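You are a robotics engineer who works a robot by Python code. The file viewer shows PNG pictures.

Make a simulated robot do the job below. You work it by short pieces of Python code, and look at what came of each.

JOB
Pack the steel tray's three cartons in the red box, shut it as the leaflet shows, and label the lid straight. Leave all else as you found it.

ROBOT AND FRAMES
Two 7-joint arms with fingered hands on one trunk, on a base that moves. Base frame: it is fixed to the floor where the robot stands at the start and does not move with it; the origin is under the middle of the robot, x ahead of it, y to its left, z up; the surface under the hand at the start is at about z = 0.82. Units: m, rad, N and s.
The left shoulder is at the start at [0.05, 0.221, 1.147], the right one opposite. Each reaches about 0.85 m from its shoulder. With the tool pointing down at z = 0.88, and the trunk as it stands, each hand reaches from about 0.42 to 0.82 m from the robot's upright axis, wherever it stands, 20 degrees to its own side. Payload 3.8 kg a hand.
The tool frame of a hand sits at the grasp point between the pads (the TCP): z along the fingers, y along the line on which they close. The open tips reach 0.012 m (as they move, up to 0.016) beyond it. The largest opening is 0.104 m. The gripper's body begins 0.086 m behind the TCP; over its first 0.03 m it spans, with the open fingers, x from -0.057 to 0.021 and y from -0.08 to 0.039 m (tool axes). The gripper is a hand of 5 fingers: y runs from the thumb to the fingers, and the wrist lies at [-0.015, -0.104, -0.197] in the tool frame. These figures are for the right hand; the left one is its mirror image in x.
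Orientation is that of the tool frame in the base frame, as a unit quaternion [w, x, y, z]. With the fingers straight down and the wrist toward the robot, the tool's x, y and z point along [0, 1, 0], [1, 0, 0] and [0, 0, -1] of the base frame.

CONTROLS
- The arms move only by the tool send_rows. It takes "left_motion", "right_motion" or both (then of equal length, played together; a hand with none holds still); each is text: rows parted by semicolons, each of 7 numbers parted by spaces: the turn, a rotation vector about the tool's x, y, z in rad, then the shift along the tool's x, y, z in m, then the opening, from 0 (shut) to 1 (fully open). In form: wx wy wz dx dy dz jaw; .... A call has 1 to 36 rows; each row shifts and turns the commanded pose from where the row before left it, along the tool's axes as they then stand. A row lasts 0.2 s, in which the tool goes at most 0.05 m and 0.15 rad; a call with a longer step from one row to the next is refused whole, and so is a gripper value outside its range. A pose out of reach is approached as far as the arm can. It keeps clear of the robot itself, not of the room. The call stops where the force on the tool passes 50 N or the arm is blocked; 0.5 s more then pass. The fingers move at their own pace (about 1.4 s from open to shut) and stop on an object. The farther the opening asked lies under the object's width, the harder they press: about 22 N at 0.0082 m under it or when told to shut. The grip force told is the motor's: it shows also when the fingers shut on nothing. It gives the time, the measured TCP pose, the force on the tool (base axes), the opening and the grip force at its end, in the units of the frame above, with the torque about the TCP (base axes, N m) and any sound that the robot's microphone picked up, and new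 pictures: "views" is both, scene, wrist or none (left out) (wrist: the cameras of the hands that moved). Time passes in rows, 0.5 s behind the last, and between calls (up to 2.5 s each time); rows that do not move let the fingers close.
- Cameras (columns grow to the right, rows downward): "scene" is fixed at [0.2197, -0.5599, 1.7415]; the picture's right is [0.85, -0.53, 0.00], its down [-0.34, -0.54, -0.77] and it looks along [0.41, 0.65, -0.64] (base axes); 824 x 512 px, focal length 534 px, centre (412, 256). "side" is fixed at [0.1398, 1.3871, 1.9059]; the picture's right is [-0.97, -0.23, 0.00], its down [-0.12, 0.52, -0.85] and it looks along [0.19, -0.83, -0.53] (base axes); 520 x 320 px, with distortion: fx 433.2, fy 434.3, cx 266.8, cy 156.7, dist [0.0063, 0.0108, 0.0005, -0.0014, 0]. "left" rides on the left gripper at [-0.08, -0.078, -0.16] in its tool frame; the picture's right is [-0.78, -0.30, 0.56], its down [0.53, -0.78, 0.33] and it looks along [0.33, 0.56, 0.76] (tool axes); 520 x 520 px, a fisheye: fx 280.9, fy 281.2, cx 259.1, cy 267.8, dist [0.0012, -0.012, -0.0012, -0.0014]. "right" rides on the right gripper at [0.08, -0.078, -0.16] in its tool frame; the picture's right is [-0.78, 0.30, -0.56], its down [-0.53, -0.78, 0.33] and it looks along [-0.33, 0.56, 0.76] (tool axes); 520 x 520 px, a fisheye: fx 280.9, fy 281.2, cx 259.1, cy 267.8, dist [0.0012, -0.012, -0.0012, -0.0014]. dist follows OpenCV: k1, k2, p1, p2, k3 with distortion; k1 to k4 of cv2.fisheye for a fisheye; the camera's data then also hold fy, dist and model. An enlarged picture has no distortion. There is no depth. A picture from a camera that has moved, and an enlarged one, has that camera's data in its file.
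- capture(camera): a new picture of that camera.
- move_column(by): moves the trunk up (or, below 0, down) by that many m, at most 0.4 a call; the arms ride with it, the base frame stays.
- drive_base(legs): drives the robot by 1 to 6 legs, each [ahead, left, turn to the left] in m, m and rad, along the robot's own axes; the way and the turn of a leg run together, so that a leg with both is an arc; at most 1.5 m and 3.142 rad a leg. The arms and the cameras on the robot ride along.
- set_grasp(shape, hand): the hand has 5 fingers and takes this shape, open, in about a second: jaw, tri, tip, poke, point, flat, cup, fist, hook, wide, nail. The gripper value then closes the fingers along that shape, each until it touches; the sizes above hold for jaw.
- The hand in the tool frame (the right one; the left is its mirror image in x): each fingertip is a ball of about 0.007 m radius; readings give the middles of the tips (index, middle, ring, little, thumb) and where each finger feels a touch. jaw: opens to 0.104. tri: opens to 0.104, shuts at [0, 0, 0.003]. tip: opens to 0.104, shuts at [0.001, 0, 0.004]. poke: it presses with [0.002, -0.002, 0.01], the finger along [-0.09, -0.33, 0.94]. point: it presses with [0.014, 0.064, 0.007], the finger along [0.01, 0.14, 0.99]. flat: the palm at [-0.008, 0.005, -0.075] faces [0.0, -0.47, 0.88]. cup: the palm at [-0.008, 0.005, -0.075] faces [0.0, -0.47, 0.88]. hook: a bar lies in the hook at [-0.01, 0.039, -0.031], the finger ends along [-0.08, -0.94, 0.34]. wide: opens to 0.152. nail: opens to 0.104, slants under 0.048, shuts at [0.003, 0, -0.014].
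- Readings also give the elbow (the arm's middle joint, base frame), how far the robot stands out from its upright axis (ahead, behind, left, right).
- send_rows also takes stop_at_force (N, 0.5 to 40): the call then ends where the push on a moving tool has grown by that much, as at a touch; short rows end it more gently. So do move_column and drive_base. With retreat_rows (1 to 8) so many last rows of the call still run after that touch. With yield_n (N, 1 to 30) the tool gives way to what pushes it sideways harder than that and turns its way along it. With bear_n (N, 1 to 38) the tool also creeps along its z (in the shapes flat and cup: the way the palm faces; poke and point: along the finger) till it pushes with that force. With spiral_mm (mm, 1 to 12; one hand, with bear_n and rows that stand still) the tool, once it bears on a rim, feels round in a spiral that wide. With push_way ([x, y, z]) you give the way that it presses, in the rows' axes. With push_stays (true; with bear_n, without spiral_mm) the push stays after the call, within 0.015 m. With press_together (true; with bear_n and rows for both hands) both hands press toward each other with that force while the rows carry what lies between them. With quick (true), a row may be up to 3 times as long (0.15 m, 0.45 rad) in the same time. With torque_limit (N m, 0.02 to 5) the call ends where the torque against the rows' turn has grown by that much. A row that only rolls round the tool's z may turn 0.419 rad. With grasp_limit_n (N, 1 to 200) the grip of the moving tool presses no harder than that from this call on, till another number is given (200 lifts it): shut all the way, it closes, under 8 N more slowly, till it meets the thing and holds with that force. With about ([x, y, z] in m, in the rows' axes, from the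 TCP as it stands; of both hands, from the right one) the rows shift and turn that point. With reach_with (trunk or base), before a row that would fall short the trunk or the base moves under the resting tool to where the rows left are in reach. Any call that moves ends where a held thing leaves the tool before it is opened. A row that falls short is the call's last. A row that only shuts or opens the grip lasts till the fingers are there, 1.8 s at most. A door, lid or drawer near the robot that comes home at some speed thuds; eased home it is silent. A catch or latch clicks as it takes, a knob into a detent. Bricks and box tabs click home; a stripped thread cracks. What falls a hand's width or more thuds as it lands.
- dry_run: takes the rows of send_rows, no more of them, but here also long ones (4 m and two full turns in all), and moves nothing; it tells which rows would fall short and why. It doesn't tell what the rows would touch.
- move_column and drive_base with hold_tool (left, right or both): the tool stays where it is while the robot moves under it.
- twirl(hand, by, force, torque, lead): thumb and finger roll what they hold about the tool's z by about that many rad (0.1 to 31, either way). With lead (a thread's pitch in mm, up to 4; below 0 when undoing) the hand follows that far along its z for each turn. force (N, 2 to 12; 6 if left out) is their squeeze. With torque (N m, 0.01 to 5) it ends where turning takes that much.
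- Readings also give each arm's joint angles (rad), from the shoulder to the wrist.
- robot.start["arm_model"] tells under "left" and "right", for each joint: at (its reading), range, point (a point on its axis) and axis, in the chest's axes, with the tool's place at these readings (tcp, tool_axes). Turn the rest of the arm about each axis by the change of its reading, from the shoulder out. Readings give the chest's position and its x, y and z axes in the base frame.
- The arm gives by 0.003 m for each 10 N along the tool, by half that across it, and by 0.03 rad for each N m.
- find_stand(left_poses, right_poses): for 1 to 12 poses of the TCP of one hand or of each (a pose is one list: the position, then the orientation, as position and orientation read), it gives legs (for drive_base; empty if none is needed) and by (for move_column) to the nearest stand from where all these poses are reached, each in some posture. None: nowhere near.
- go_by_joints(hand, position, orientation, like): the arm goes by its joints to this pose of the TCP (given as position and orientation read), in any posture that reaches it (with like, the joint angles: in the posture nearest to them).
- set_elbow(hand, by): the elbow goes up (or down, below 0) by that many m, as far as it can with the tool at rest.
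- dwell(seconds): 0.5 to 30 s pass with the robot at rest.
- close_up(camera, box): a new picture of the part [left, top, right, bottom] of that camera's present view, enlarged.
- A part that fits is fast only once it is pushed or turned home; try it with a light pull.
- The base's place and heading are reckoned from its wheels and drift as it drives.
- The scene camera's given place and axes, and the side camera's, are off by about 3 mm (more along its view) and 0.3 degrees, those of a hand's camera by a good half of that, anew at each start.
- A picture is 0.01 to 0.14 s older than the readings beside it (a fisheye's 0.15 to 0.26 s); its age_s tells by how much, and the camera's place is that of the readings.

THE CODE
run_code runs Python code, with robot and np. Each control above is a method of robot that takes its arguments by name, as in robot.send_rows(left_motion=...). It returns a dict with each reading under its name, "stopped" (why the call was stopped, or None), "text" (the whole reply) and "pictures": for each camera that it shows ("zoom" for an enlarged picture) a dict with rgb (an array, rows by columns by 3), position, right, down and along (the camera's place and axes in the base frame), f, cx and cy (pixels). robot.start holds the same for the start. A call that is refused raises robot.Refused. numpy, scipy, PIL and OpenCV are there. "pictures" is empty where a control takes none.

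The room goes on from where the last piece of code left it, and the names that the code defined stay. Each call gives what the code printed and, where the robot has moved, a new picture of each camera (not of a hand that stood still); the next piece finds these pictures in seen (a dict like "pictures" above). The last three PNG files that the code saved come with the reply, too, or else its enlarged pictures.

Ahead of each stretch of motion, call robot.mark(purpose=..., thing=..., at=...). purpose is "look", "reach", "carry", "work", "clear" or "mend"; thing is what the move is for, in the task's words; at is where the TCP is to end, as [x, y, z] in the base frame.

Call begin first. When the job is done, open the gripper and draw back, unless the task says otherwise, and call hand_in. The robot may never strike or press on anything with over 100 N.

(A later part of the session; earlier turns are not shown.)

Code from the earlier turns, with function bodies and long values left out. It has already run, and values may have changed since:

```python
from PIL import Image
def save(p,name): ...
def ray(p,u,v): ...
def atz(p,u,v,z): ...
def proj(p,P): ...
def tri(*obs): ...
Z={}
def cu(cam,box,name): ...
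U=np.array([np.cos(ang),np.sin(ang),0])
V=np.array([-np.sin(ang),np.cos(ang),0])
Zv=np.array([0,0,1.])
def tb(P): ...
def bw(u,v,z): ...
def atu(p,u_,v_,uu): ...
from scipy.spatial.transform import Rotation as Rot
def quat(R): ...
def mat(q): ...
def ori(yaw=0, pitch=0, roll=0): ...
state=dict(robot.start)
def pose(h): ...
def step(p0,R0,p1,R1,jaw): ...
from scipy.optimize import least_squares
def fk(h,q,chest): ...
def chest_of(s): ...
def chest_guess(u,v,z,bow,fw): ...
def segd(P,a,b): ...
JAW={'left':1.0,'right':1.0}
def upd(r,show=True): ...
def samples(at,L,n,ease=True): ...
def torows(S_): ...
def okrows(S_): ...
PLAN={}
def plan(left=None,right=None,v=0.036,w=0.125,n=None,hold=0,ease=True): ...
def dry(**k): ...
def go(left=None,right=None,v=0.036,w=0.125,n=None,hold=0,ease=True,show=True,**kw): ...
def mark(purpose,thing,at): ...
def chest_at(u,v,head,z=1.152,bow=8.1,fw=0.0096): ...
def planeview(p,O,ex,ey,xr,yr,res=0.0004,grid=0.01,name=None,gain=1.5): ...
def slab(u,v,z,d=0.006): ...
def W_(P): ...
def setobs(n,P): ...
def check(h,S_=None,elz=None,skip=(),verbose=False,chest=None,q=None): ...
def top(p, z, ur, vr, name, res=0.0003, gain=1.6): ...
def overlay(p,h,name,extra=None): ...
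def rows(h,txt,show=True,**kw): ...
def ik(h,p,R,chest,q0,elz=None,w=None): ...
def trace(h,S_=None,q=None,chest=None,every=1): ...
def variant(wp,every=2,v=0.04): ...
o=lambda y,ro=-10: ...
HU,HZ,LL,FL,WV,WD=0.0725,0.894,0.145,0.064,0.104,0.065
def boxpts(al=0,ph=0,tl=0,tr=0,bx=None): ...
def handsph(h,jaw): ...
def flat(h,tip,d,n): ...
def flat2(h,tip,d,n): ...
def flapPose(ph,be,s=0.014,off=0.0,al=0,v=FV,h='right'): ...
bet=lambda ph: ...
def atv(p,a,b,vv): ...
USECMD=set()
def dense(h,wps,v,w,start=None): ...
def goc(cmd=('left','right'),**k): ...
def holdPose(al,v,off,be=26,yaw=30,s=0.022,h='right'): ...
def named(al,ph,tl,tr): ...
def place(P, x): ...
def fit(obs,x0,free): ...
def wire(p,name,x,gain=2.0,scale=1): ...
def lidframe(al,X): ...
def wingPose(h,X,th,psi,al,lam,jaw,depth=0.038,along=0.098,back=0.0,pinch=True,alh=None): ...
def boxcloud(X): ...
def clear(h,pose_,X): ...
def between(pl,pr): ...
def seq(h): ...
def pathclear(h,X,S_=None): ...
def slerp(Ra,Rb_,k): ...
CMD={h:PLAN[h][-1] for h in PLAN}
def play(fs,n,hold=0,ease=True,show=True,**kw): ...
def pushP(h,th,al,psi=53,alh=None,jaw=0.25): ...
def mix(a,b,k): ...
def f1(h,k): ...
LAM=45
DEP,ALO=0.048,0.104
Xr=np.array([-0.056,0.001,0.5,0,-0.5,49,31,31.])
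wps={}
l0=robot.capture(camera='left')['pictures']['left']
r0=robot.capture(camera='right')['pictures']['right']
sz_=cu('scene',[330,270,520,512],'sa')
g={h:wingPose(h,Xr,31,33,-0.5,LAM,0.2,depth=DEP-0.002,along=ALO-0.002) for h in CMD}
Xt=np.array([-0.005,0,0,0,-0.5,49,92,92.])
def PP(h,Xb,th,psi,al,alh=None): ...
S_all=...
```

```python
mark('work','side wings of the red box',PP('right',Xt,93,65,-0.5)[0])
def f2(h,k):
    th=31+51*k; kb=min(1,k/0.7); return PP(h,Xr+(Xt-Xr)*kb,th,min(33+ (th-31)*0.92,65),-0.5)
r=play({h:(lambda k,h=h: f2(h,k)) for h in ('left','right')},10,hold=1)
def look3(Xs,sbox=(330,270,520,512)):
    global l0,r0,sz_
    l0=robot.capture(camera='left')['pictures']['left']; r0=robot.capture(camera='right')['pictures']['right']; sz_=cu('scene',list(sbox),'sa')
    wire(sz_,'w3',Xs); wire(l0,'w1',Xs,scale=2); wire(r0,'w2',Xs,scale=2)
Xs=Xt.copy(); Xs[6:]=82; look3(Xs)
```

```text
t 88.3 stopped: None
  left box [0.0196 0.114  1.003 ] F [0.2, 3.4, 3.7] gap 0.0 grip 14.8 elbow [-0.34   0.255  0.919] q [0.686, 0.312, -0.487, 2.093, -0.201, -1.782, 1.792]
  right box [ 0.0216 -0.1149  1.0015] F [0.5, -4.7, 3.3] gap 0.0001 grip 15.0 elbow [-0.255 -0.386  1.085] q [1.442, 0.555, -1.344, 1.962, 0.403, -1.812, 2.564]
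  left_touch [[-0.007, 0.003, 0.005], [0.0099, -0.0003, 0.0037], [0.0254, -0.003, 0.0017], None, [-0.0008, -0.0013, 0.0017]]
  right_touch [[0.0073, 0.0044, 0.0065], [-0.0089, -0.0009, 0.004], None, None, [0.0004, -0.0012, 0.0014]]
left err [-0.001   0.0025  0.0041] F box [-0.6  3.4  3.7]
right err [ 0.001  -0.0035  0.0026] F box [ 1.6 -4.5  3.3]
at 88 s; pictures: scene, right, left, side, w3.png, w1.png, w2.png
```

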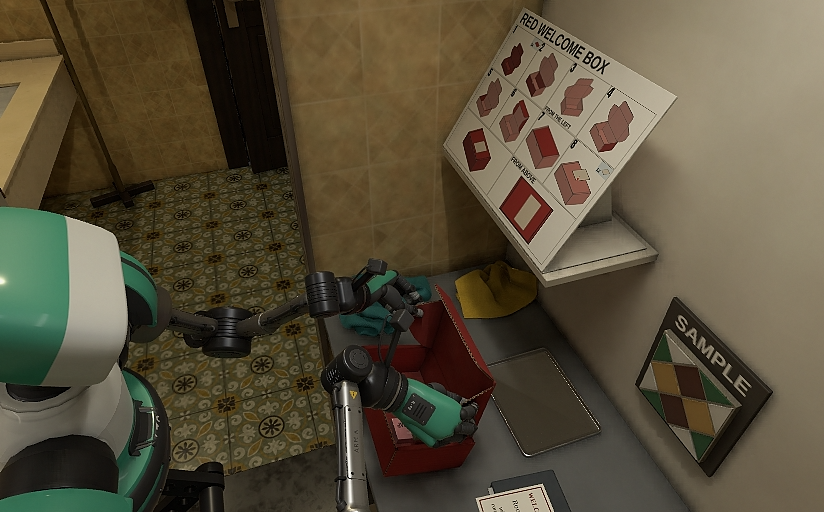

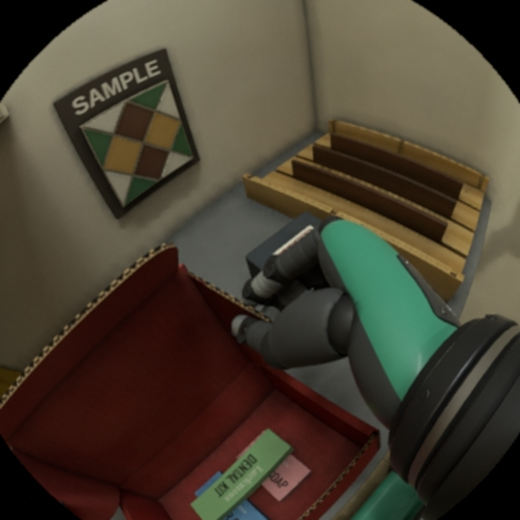

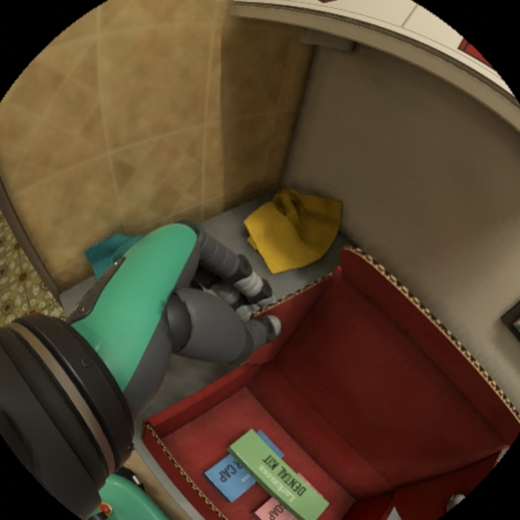

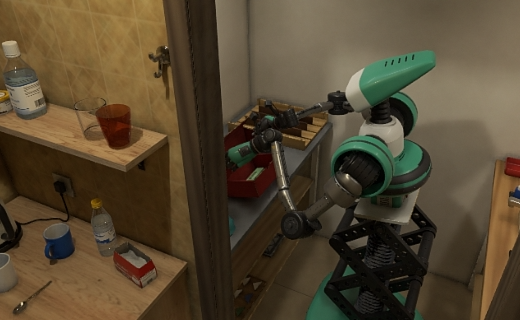

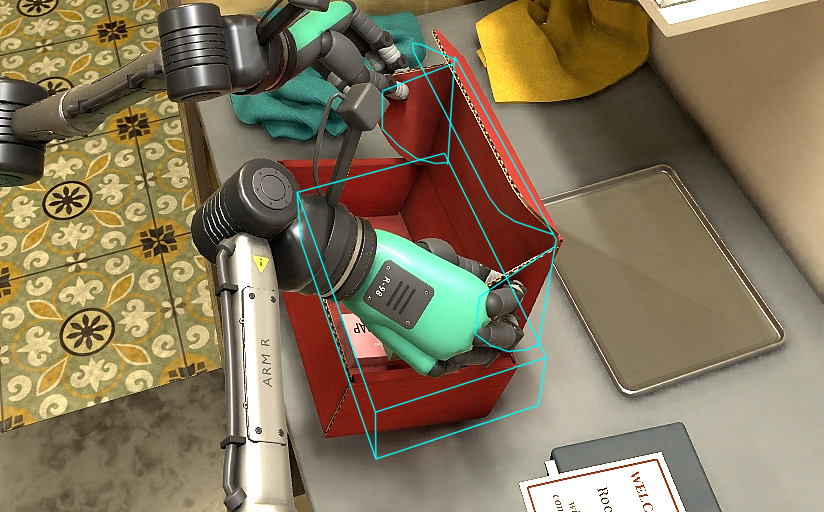

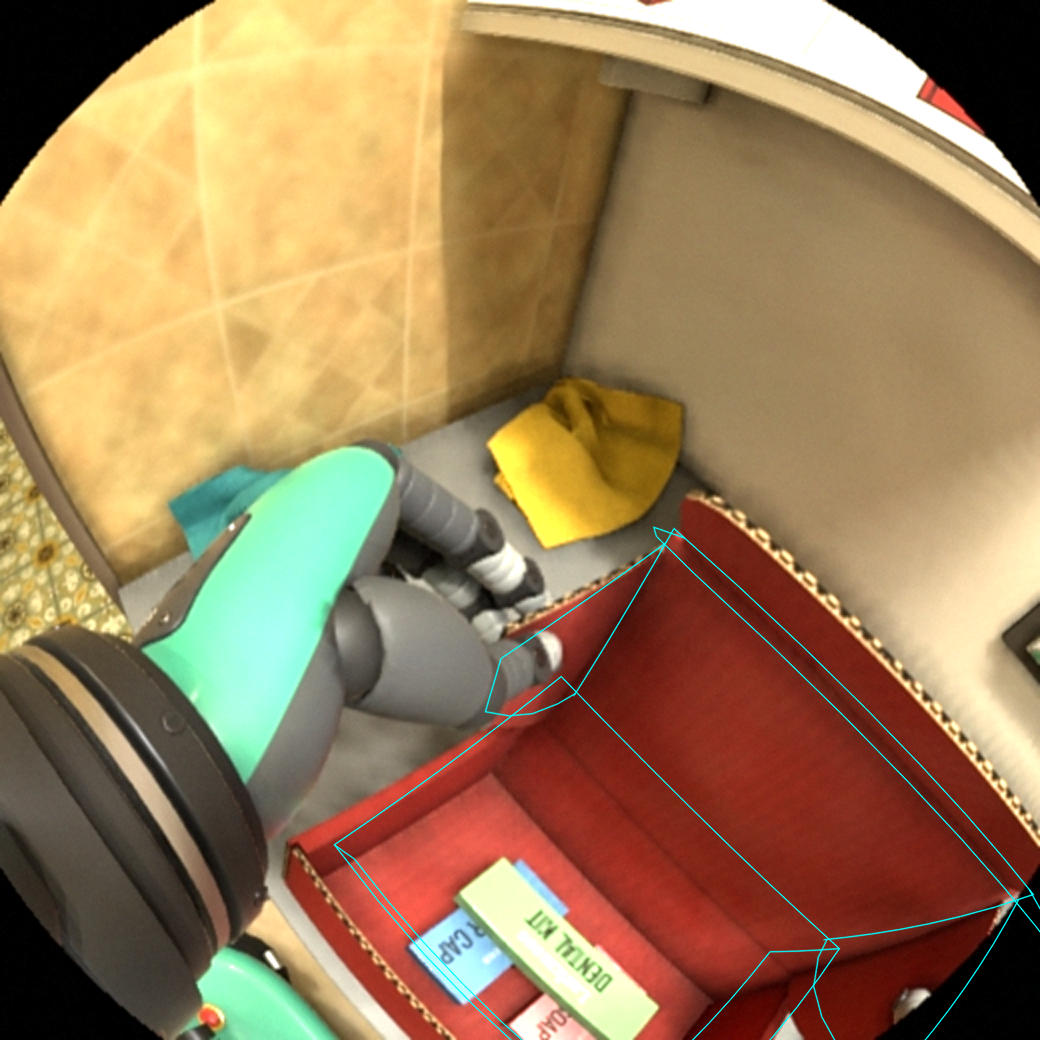

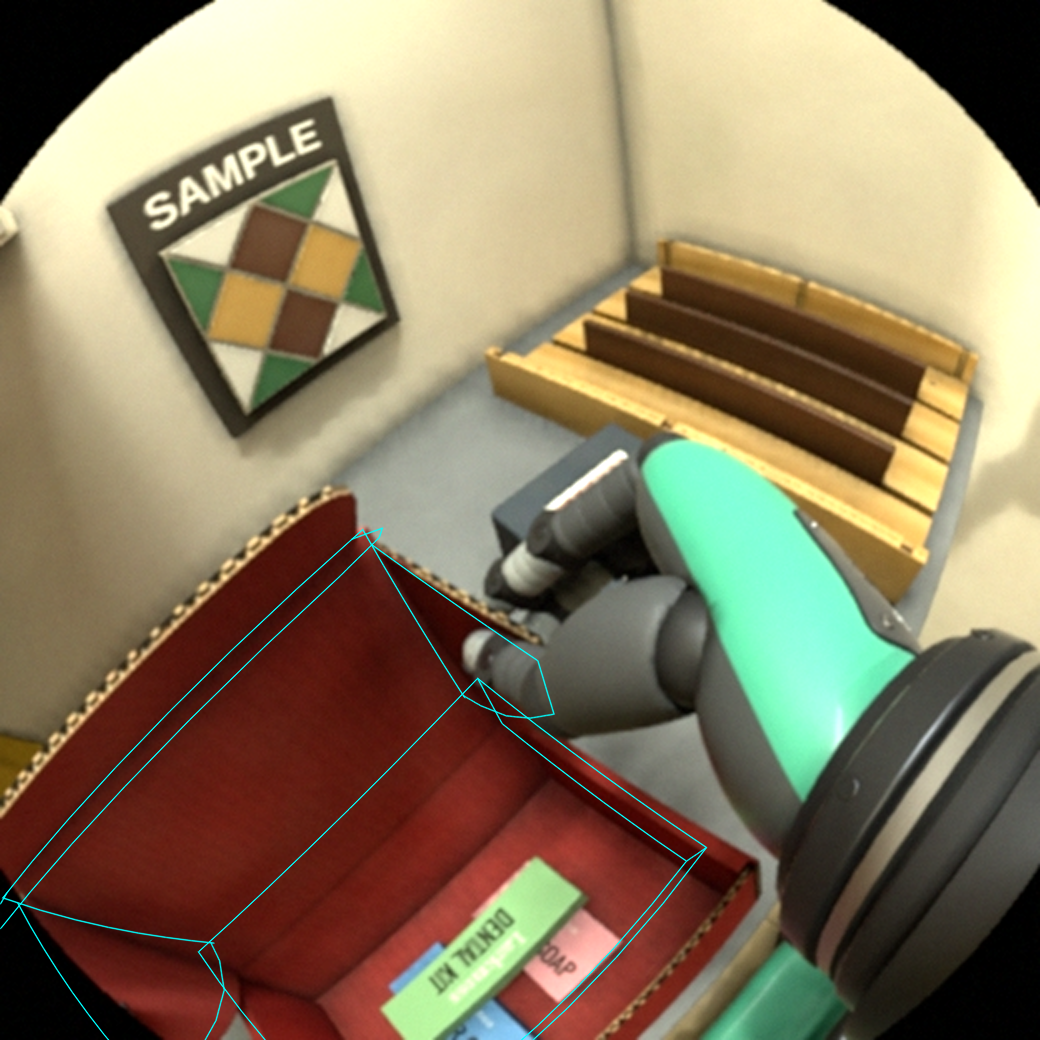

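```python
obs=[(sz_,'FRb',326,437),(sz_,'BRb',487,417),(sz_,'FLt',277,161),(sz_,'KR',562,238),(sz_,'KL',452,57),
 (l0,'FLt',145,422),(l0,'KL',341,269),(l0,'KR',505,448),(l0,'CL',343,250),(r0,'FRt',379,430),(r0,'KR',183,264),(r0,'CR',174,246),(r0,'BLt',118,488)]
Xs=fit(obs,[-0.056,0,0,12,0,49,80,80],[0,1,2,3,4,5])
def wingcoords(h,Xs):
    p,R=pose(h); s_=1 if h=='left' else -1; al=np.radians(Xs[4])
    e=np.array([-np.sin(al),0,np.cos(al)]); n=np.array([-np.cos(al),0,-np.sin(al)]); H=np.array([HU,s_*WV,HZ])
    O=place(H,Xs)[0]; e_=place(H+e,Xs)[0]-O; n_=place(H+n,Xs)[0]-O; y_=place(H+[0,s_,0],Xs)[0]-O
    for nm,t_ in zip(('index','middle','ring','little','thumb'),state[h+'_touch']):
        if t_: 
            D=tb(p+R@np.array(t_))-O; print(h,nm,'along',round(D@e_,4),'depth',round(np.hypot(D@n_,D@y_),4),'theta',round(np.degrees(np.arctan2(D@n_,D@y_)),1))
wingcoords('left',Xs); wingcoords('right',Xs)
wire(sz_,'w3',Xs); wire(l0,'w1',Xs,scale=2)
```

```text
u,v,yaw,tilt,al,ph,tl,tr [-0.0535  0.001  -0.3839 19.7759  8.8465 45.3167 80.     80.    ] res mm [3.8 4.1 3.  5.4 5.9 1.  3.8 5.5 1.7 3.6 3.4 3.5 9.2]
left index along 0.109 depth 0.0387 theta 76.9
left middle along 0.0958 depth 0.0498 theta 77.2
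left ring along 0.0842 depth 0.0605 theta 76.9
left thumb along 0.1056 depth 0.0457 theta 80.4
right index along 0.1077 depth 0.034 theta 70.7
right middle along 0.0956 depth 0.0459 theta 74.8
right thumb along 0.1046 depth 0.0428 theta 76.9
at 88 s; pictures: w3.png, w1.png
```

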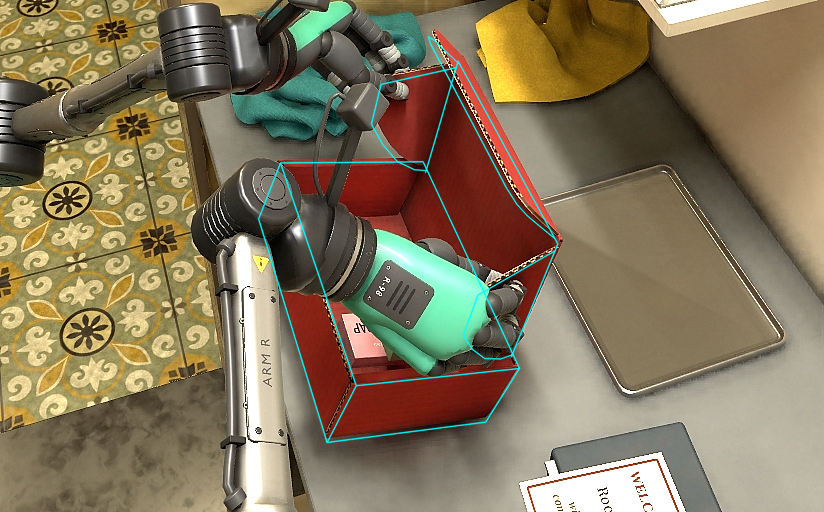

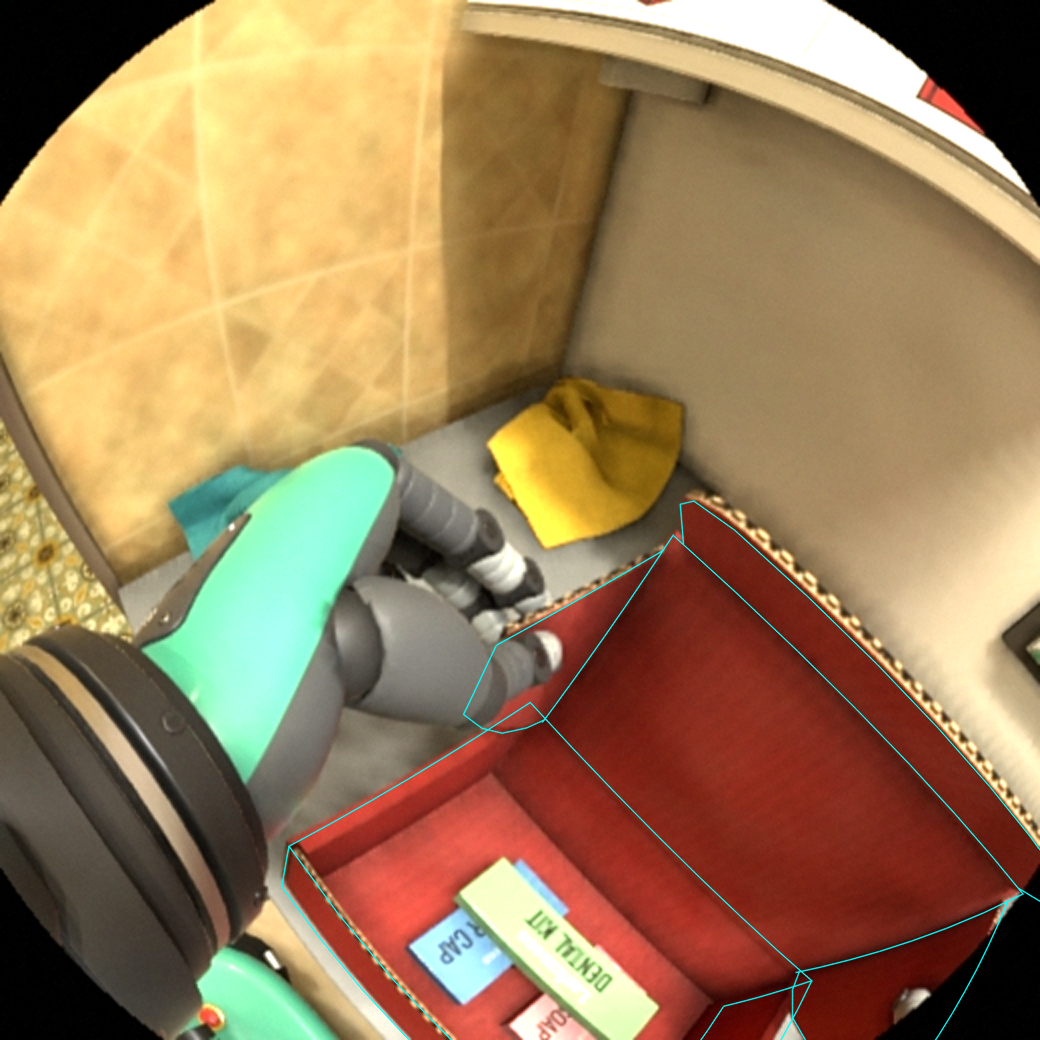

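```python
def f3(h,k):
    th=82+14*min(1,k/0.8); alh=-0.5+11*np.clip((k-0.15)/0.6,0,1)
    p,R,j=PP(h,Xt,th,65,-0.5,alh=alh); dz=np.interp(k,[0,0.25,0.7,1],[0,0.011,0.011,0.0005])
    return (p+dz*Zv,R,j)
mark('mend','red box',f3('right',1)[0])
r=play({h:(lambda k,h=h: f3(h,k)) for h in ('left','right')},10,hold=1)
Xs=Xt.copy(); Xs[6:]=91; look3(Xs)
```

```text
t 90.6 stopped: None
  left box [0.0209 0.105  1.0009] F [1.5, 6.4, -0.6] gap 0.0 grip 14.9 elbow [-0.363  0.268  0.904] q [0.579, 0.349, -0.545, 2.145, -0.354, -1.606, 1.927]
  right box [ 0.0217 -0.1032  1.0012] F [-2.0, -6.7, 0.0] gap 0.0001 grip 14.8 elbow [-0.255 -0.389  1.076] q [1.421, 0.548, -1.442, 2.004, 0.185, -1.794, 2.683]
  left_touch [[-0.0069, 0.0059, 0.0057], [0.009, 0.0004, 0.0077], None, None, [-0.0004, -0.0013, -0.0002]]
  right_touch [[0.0056, 0.0051, 0.0055], [-0.0083, -0.0003, 0.0061], None, None, [0.0002, -0.0026, 0.0011]]
left err [0.0009 0.0048 0.002 ] F box [-0.   6.6 -0.6]
right err [ 0.0017 -0.0029  0.0023] F box [-0.4 -7.   0. ]
at 91 s; pictures: scene, right, left, side, w3.png, w1.png, w2.png
```

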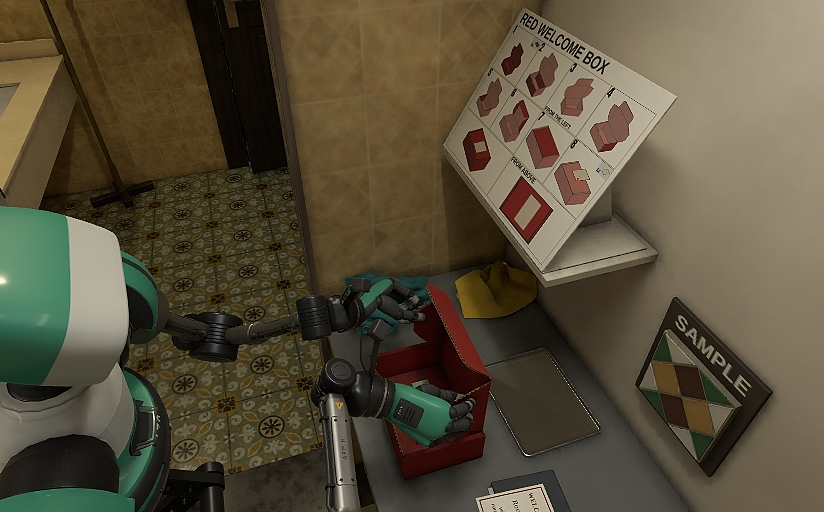

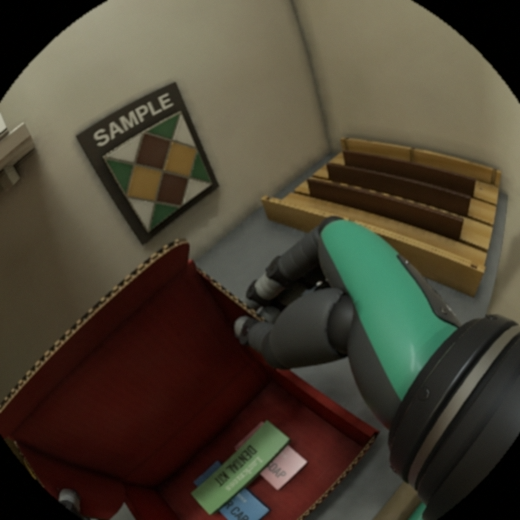

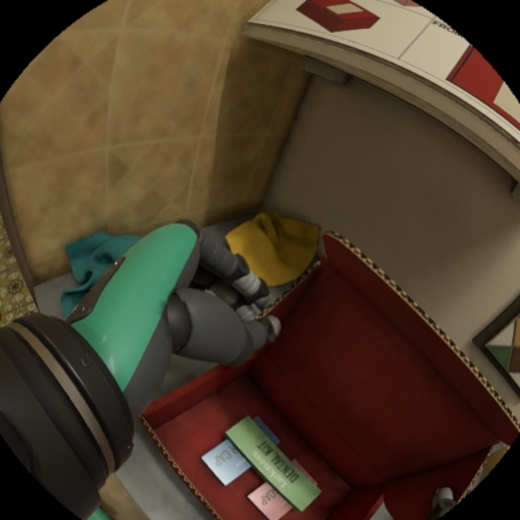

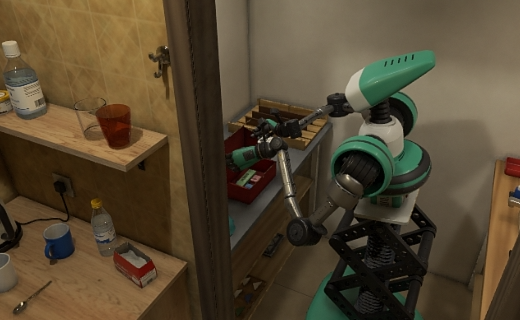

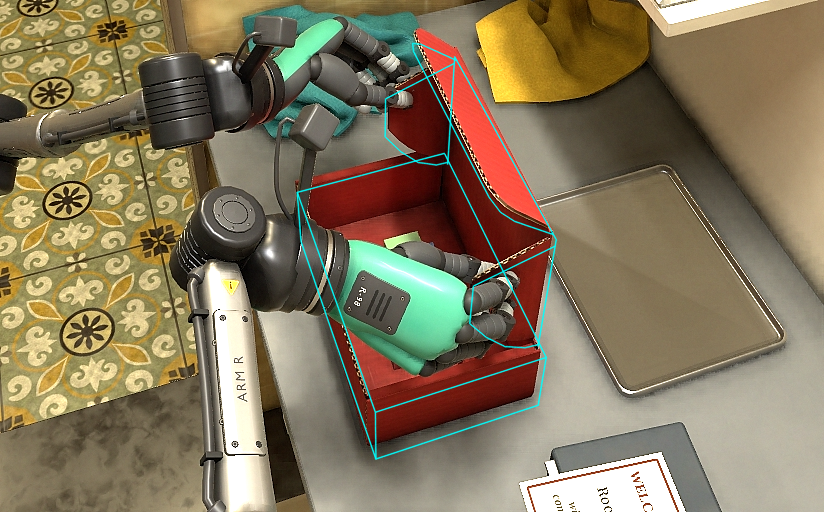

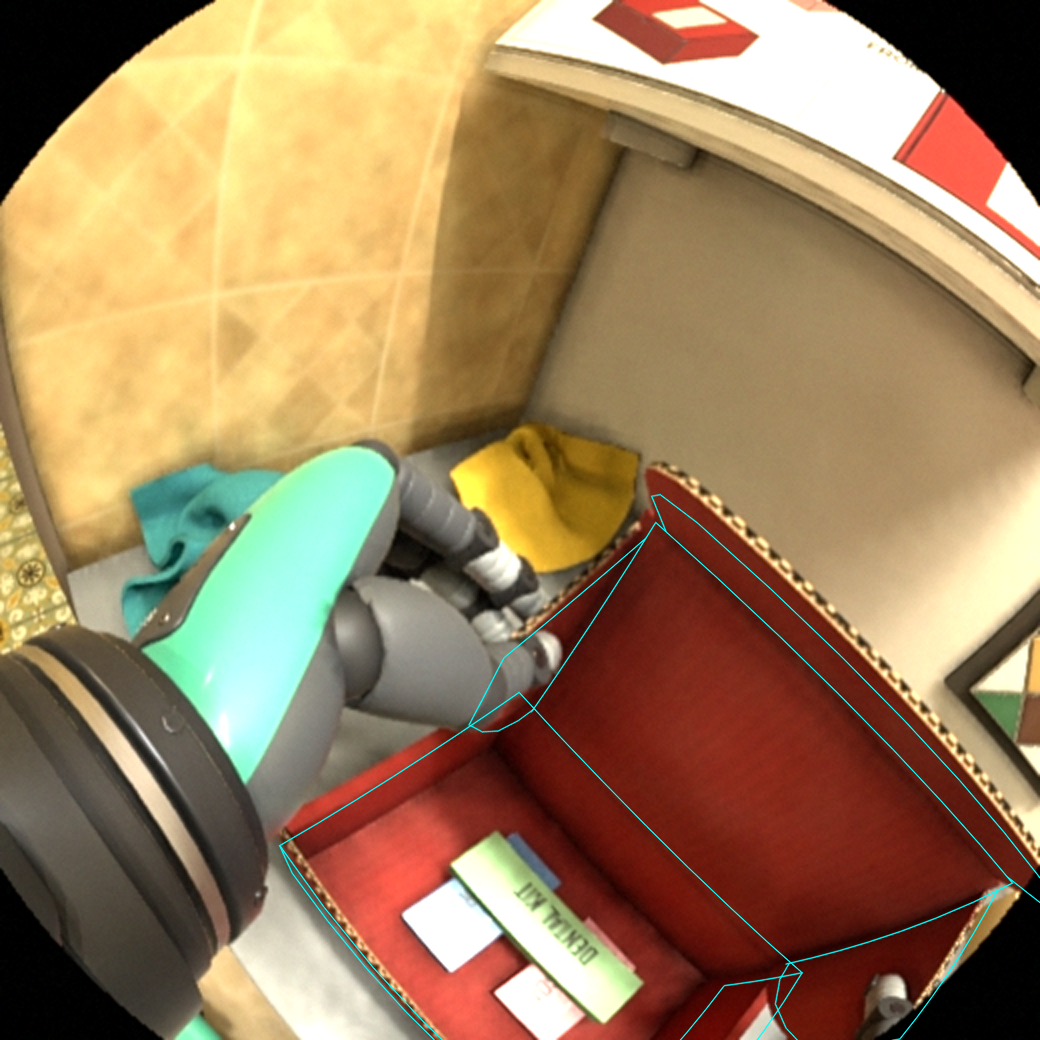

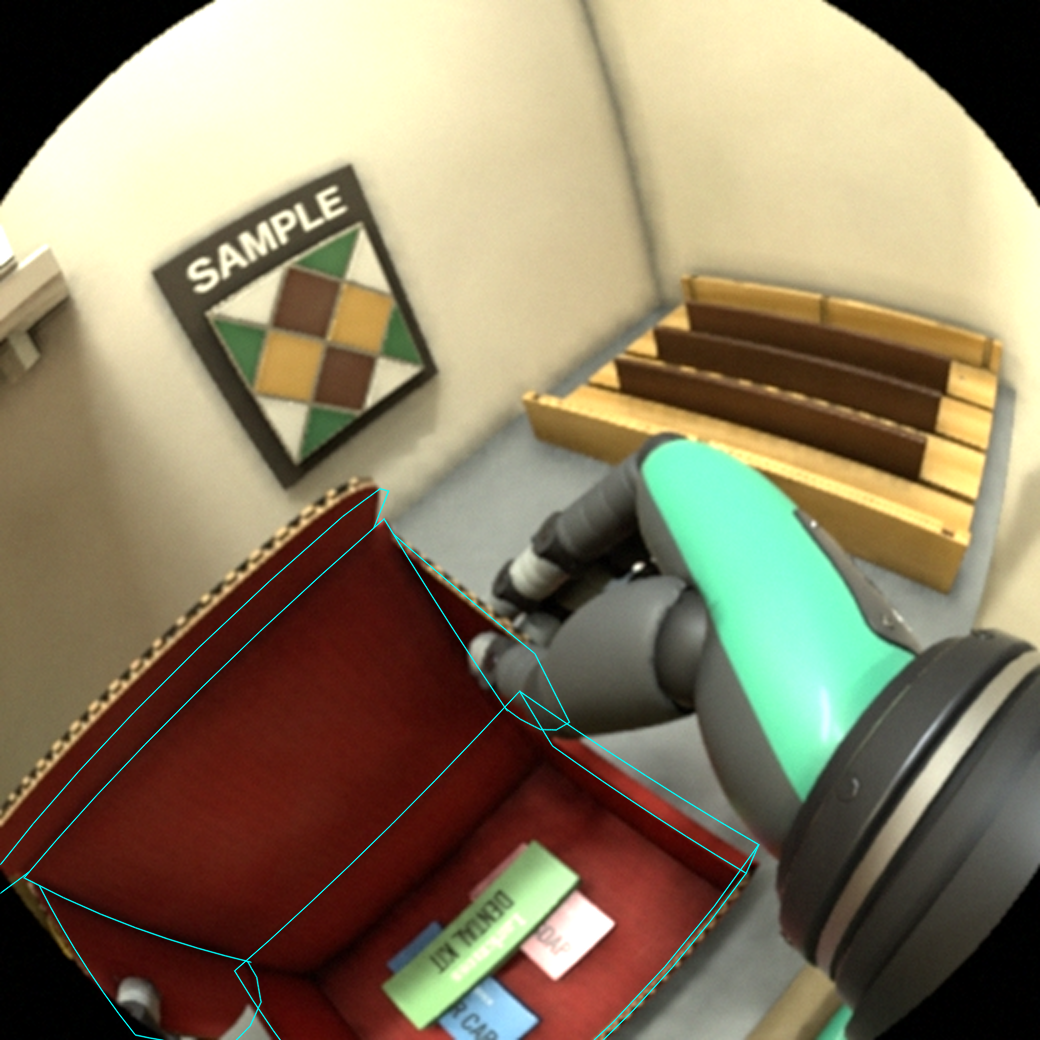

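```python
obs=[(sz_,'FRb',377,443),(sz_,'BRb',532,396),(sz_,'FRt',367,400),(sz_,'KR',553,233),(sz_,'KL',455,48),
 (l0,'FLt',140,415),(l0,'KL',322,258),(l0,'KR',502,443),(r0,'FRt',379,431),(r0,'KR',193,262)]
Xs=fit(obs,[-0.01,0,0,4,0,49,90,90],[0,1,2,3,4])
wingcoords('left',Xs); wingcoords('right',Xs)
cu('scene',[395,295,465,365],'a1'); cu('left',[330,420,520,520],'a2'); cu('right',[0,420,190,520],'a3')
for n_ in ('a1','a2','a3'): Image.fromarray(np.clip(Z[n_]['rgb'].astype(float)*2.2,0,255).astype(np.uint8)).save(n_+'b.png')
```

```text
u,v,yaw,tilt,al,ph,tl,tr [-0.0032  0.007  -1.3786 -0.1241  0.0881 49.     90.     90.    ] res mm [7.2 3.5 3.1 3.  3.5 3.1 2.5 2.  4.2 4. ]
left index along 0.1098 depth 0.0402 theta 94.9
left middle along 0.0953 depth 0.049 theta 95.4
left thumb along 0.1074 depth 0.0511 theta 97.5
right index along 0.1091 depth 0.0358 theta 79.3
right middle along 0.0971 depth 0.0444 theta 82.3
right thumb along 0.1067 depth 0.0446 theta 86.4
at 91 s; pictures: a1b.png, a2b.png, a3b.png
```

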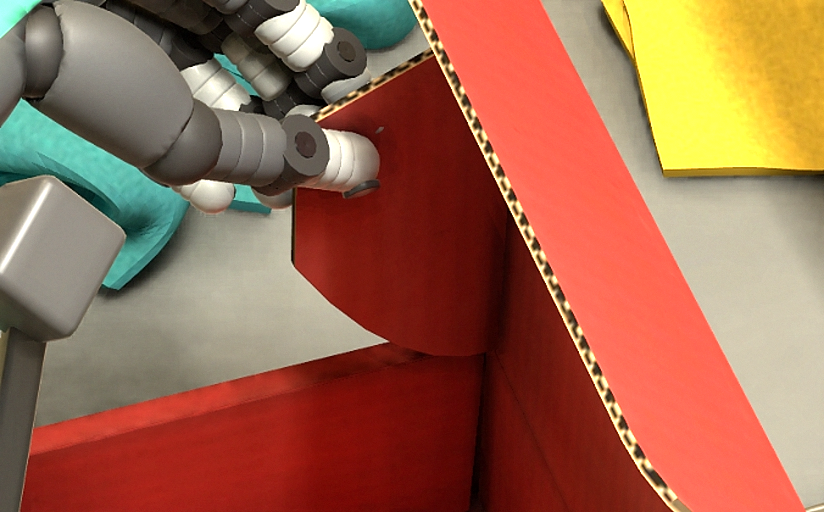

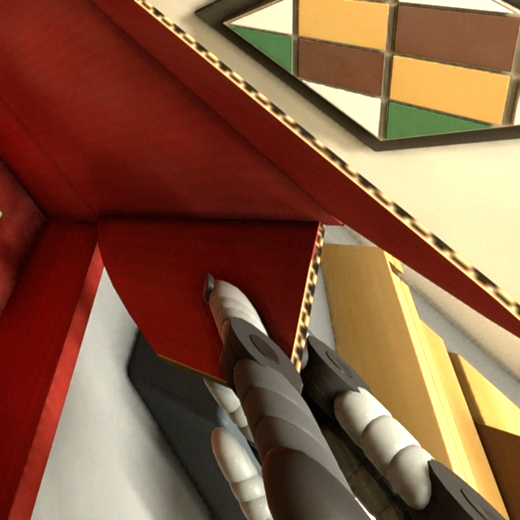

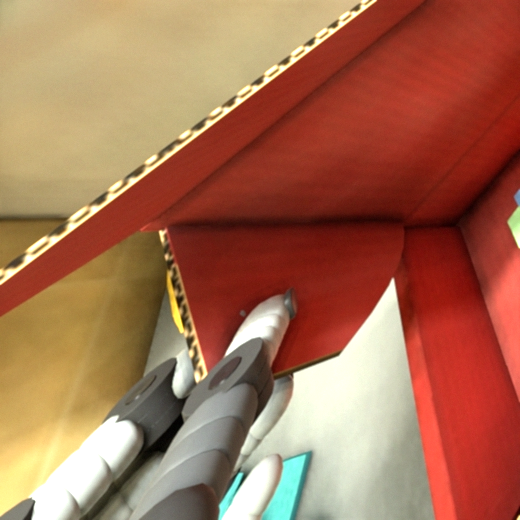

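```python
_named=named
def named(al,ph,tl,tr):
    D=_named(al,ph,tl,tr); a_=np.radians(al); e=np.array([-np.sin(a_),0,np.cos(a_)]); H=np.array([HU,0,HZ]); Y=np.array([0,1.,0])
    D['HL']=H+WV*Y+0.002*e; D['HR']=H-WV*Y+0.002*e; D['TL']=H+WV*Y+0.137*e; D['TR']=H-WV*Y+0.137*e
    return D
def fit2(obs,x0,free,prior=None):
    x0=np.array(list(x0)+[0]*(10-len(x0)),float)
    def f(y):
        x=x0.copy(); x[free]=y; N=named(*x[4:8]); e=[]
        for p,nm,a,b in obs:
            P=(N[nm]-[0,0,0.82])@Rot.from_euler('x',x[9],degrees=True).as_matrix().T+[0,0,0.82+x[8]]
            P=W_(place(P,x))[0]; o_,d=ray(p,a,b); e+=list(np.cross(P-o_,d))
        return e
    r=least_squares(f,x0[free]); x=x0.copy(); x[free]=r.x
    print('u,v,yaw,tilt,al,ph,tl,tr,dz,roll',x.round(4),'res mm',(np.linalg.norm(r.fun.reshape(-1,3),axis=1)*1000).round(1)); return x
a2,a3=Z['a2'],Z['a3']
obs=[(a2,'TR',322,226),(a2,'HR',99,219),(a2,'WR2',157,354),(a3,'TL',165,229),(a3,'HL',403,226),(a3,'WL2',340,354),(l0,'FLt',140,415),(l0,'KL',322,258),(r0,'FRt',379,431),(r0,'KR',193,262)]
Xs=fit2(obs,[-0.01,0,0,2,0,49,90,90],[0,1,2,3,4,6,7,8,9])
obs2=[(sz_,'FRb',377,443),(sz_,'BRb',532,396),(sz_,'FRt',367,400),(sz_,'KR',553,233),(sz_,'KL',455,48),(Z['a1'],'HL',487,350),(Z['a1'],'WL2',293,260)]
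fit2(obs+obs2,[-0.01,0,0,2,0,49,90,90],[0,1,2,3,4,6,7,8,9]);
```

```text
u,v,yaw,tilt,al,ph,tl,tr,dz,roll [-0.005   0.0062 -1.3635 -0.5379 -1.6503 49.     94.3769 91.2042 -0.0012
  0.3265] res mm [1.2 1.7 1.3 2.3 1.4 2.5 2.9 3.1 1.9 2.4]
u,v,yaw,tilt,al,ph,tl,tr,dz,roll [-0.004   0.0084 -1.1474 -0.6984 -1.3809 49.     94.6049 90.3095  0.001
  0.6214] res mm [2.4 3.2 0.2 0.8 3.7 2.5 4.1 4.3 3.7 3.7 7.6 2.1 3.2 2.1 2.4 3.3 3.9]
at 91 s; pictures: none, as the robot has not moved
```

```python
Hh=bw(0.0675,0.0045,0.894); Ax=V*np.cos(np.radians(1.3))+U*np.sin(np.radians(1.3))
st={h:CMD[h] for h in CMD}
def f4(h,da):
    p,R,j=st[h]; s_=1 if h=='left' else -1; k=min(1,da/6)
    P=p+R@np.array([0,0,0.0035])+k*(0.002-s_*0.0005)*V
    P=Hh+Rot.from_rotvec(-Ax*np.radians(da)).apply(P-Hh); R2=Rot.from_rotvec(-Ax*np.radians(da*0.52)).as_matrix()@R
    return (P-R2@np.array([0,0,0.0035]),R2,0.0)
print([tb(f4('right',d)[0]).round(3) for d in (0,22,44)])
mark('work','lid of the red box',f4('right',44)[0])
r=play({h:(lambda k,h=h: f4(h,22*k)) for h in ('left','right')},7,hold=1)
Xs=np.array([-0.005,0.006,-1.3,0,20,49,91,91]); look3(Xs)
```

```text
[array([ 0.02 , -0.1  ,  0.999]), array([-0.016, -0.097,  0.975]), array([-0.04 , -0.096,  0.939])]
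t 92.5 stopped: None
  left box [-0.0163  0.1074  0.9767] F [1.6, 5.7, 1.5] gap 0.0 grip 14.6 elbow [-0.427  0.302  0.89 ] q [0.354, 0.478, -0.62, 2.258, -0.611, -1.41, 2.183]
  right box [-0.0151 -0.0986  0.9802] F [-3.2, -6.3, 6.8] gap 0.0001 grip 15.0 elbow [-0.28  -0.39   1.022] q [1.216, 0.559, -1.484, 2.105, -0.229, -1.848, 2.756]
  left_touch [[-0.0076, 0.0062, 0.0061], [0.0078, 0.0012, 0.006], None, None, [0.0016, -0.0018, -0.0001]]
  right_touch [[0.0058, 0.0053, 0.0058], [-0.0096, 0.0002, 0.005], None, None, [-0.0009, -0.0018, 0.001]]
left err [-0.0008  0.0049  0.0035] F box [0.3 5.9 1.5]
right err [ 0.0007 -0.0017  0.0053] F box [-1.7 -6.9  6.8]
at 92 s; pictures: scene, right, left, side, w3.png, w1.png, w2.png
```

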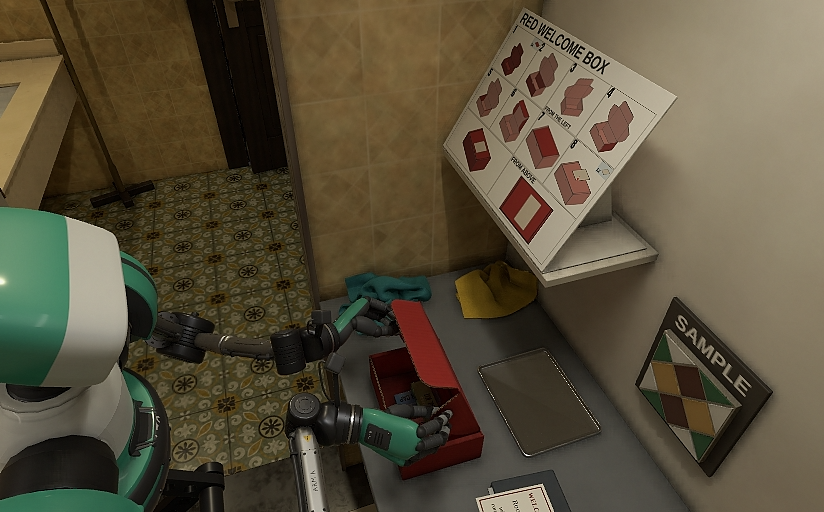

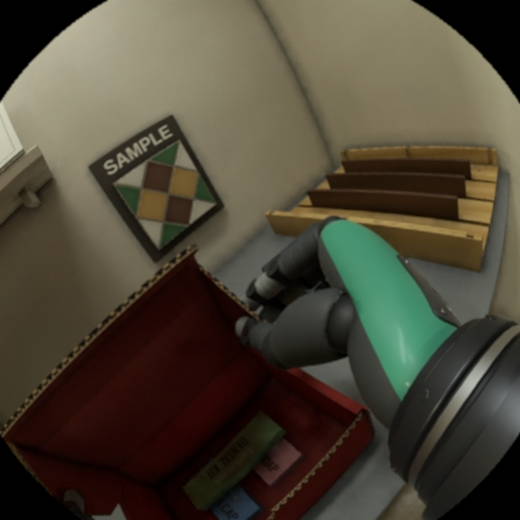

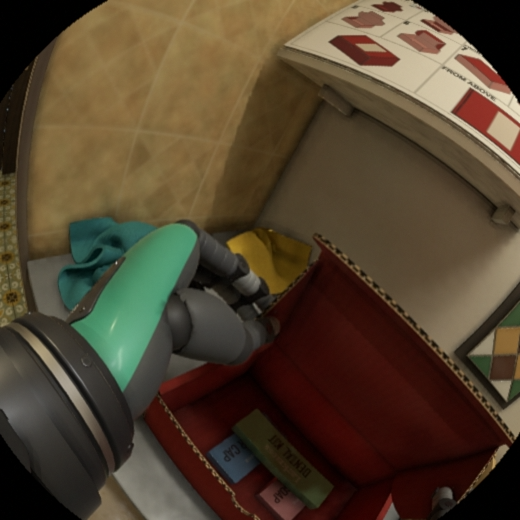

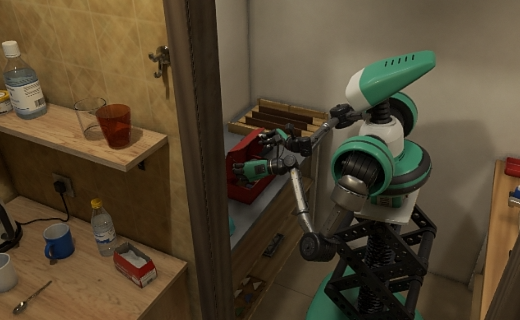

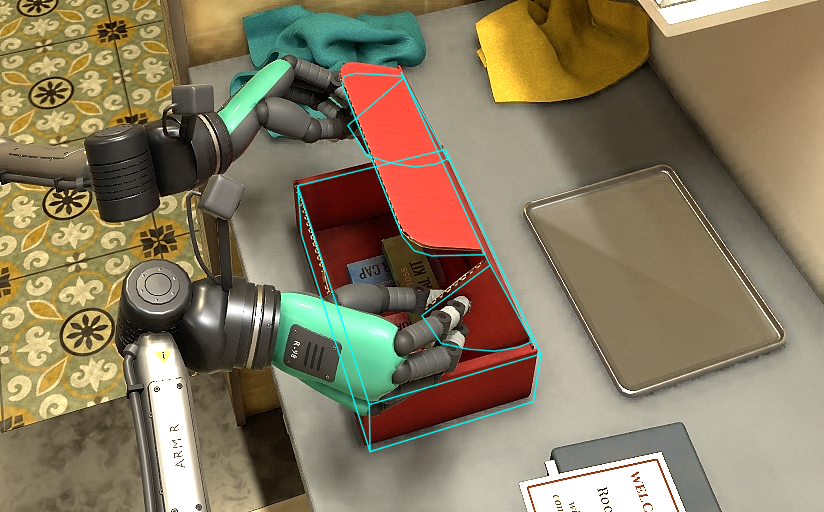

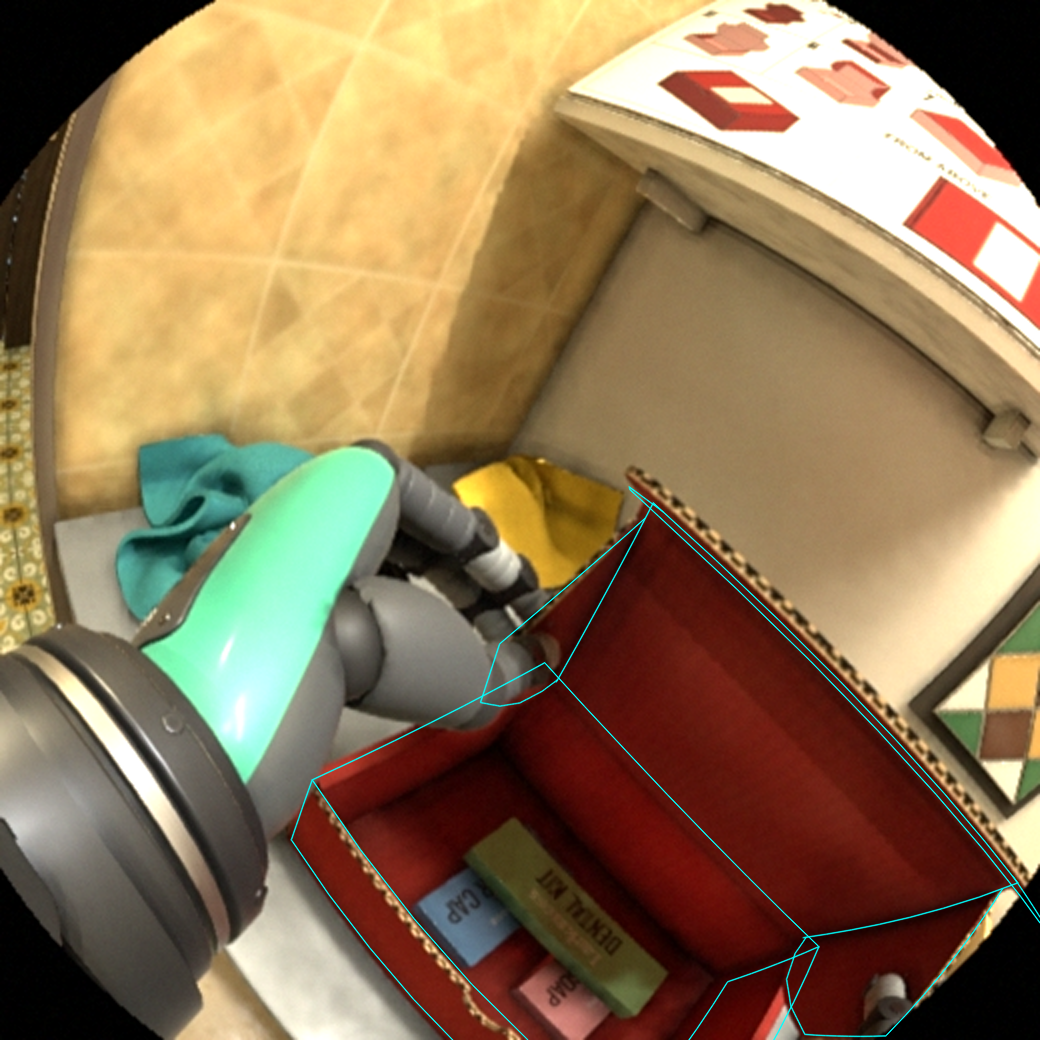

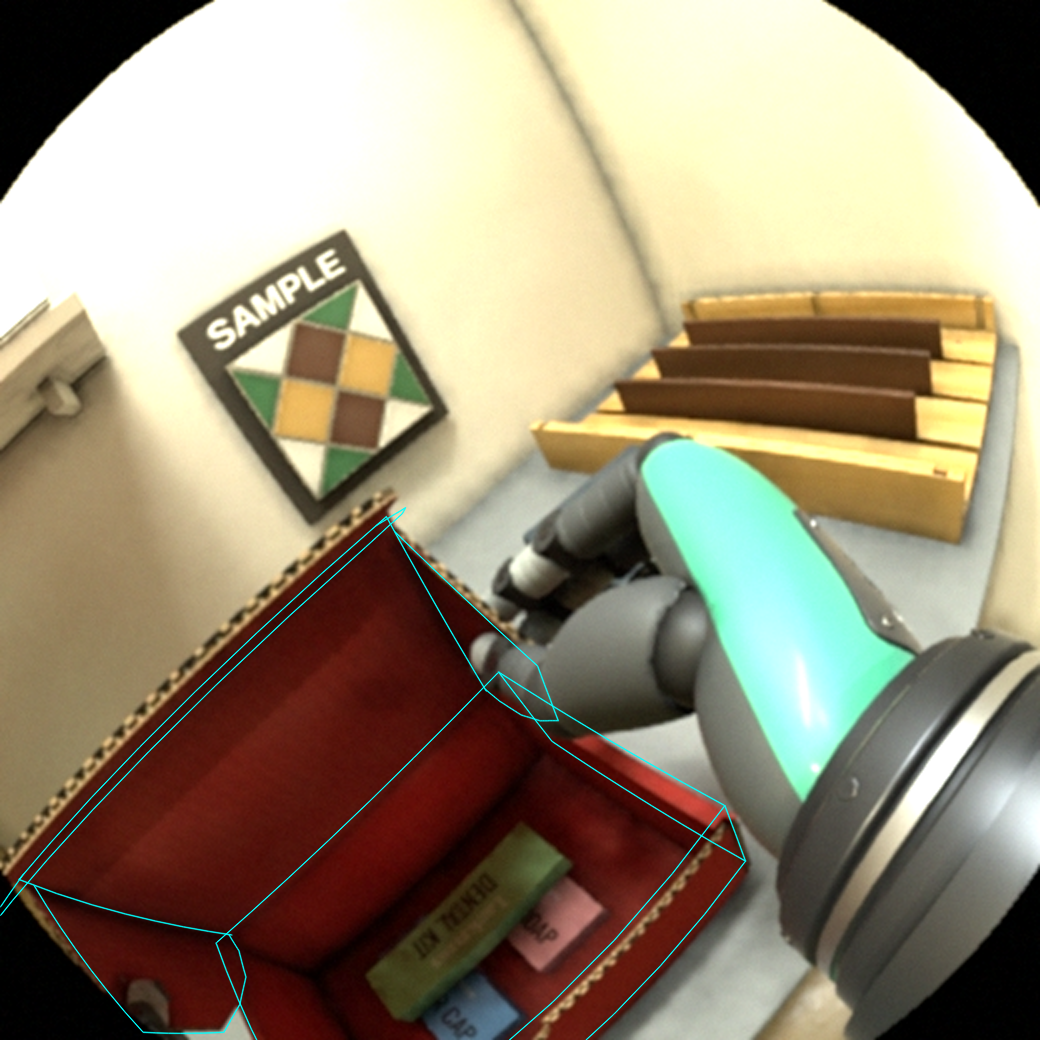

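```python
cu('scene',[430,395,500,465],'a1'); cu('left',[340,440,470,520],'a2'); cu('right',[50,440,180,520],'a3')
for n_ in ('a1','a2','a3'): Image.fromarray(np.clip(Z[n_]['rgb'].astype(float)*2.6,0,255).astype(np.uint8)).save(n_+'b.png')
print(state['right_moment'],state['left_moment'])
```

```text
[0.03, -0.16, -0.28] [-0.1, -0.06, 0.25]
at 92 s; pictures: a1b.png, a2b.png, a3b.png
```

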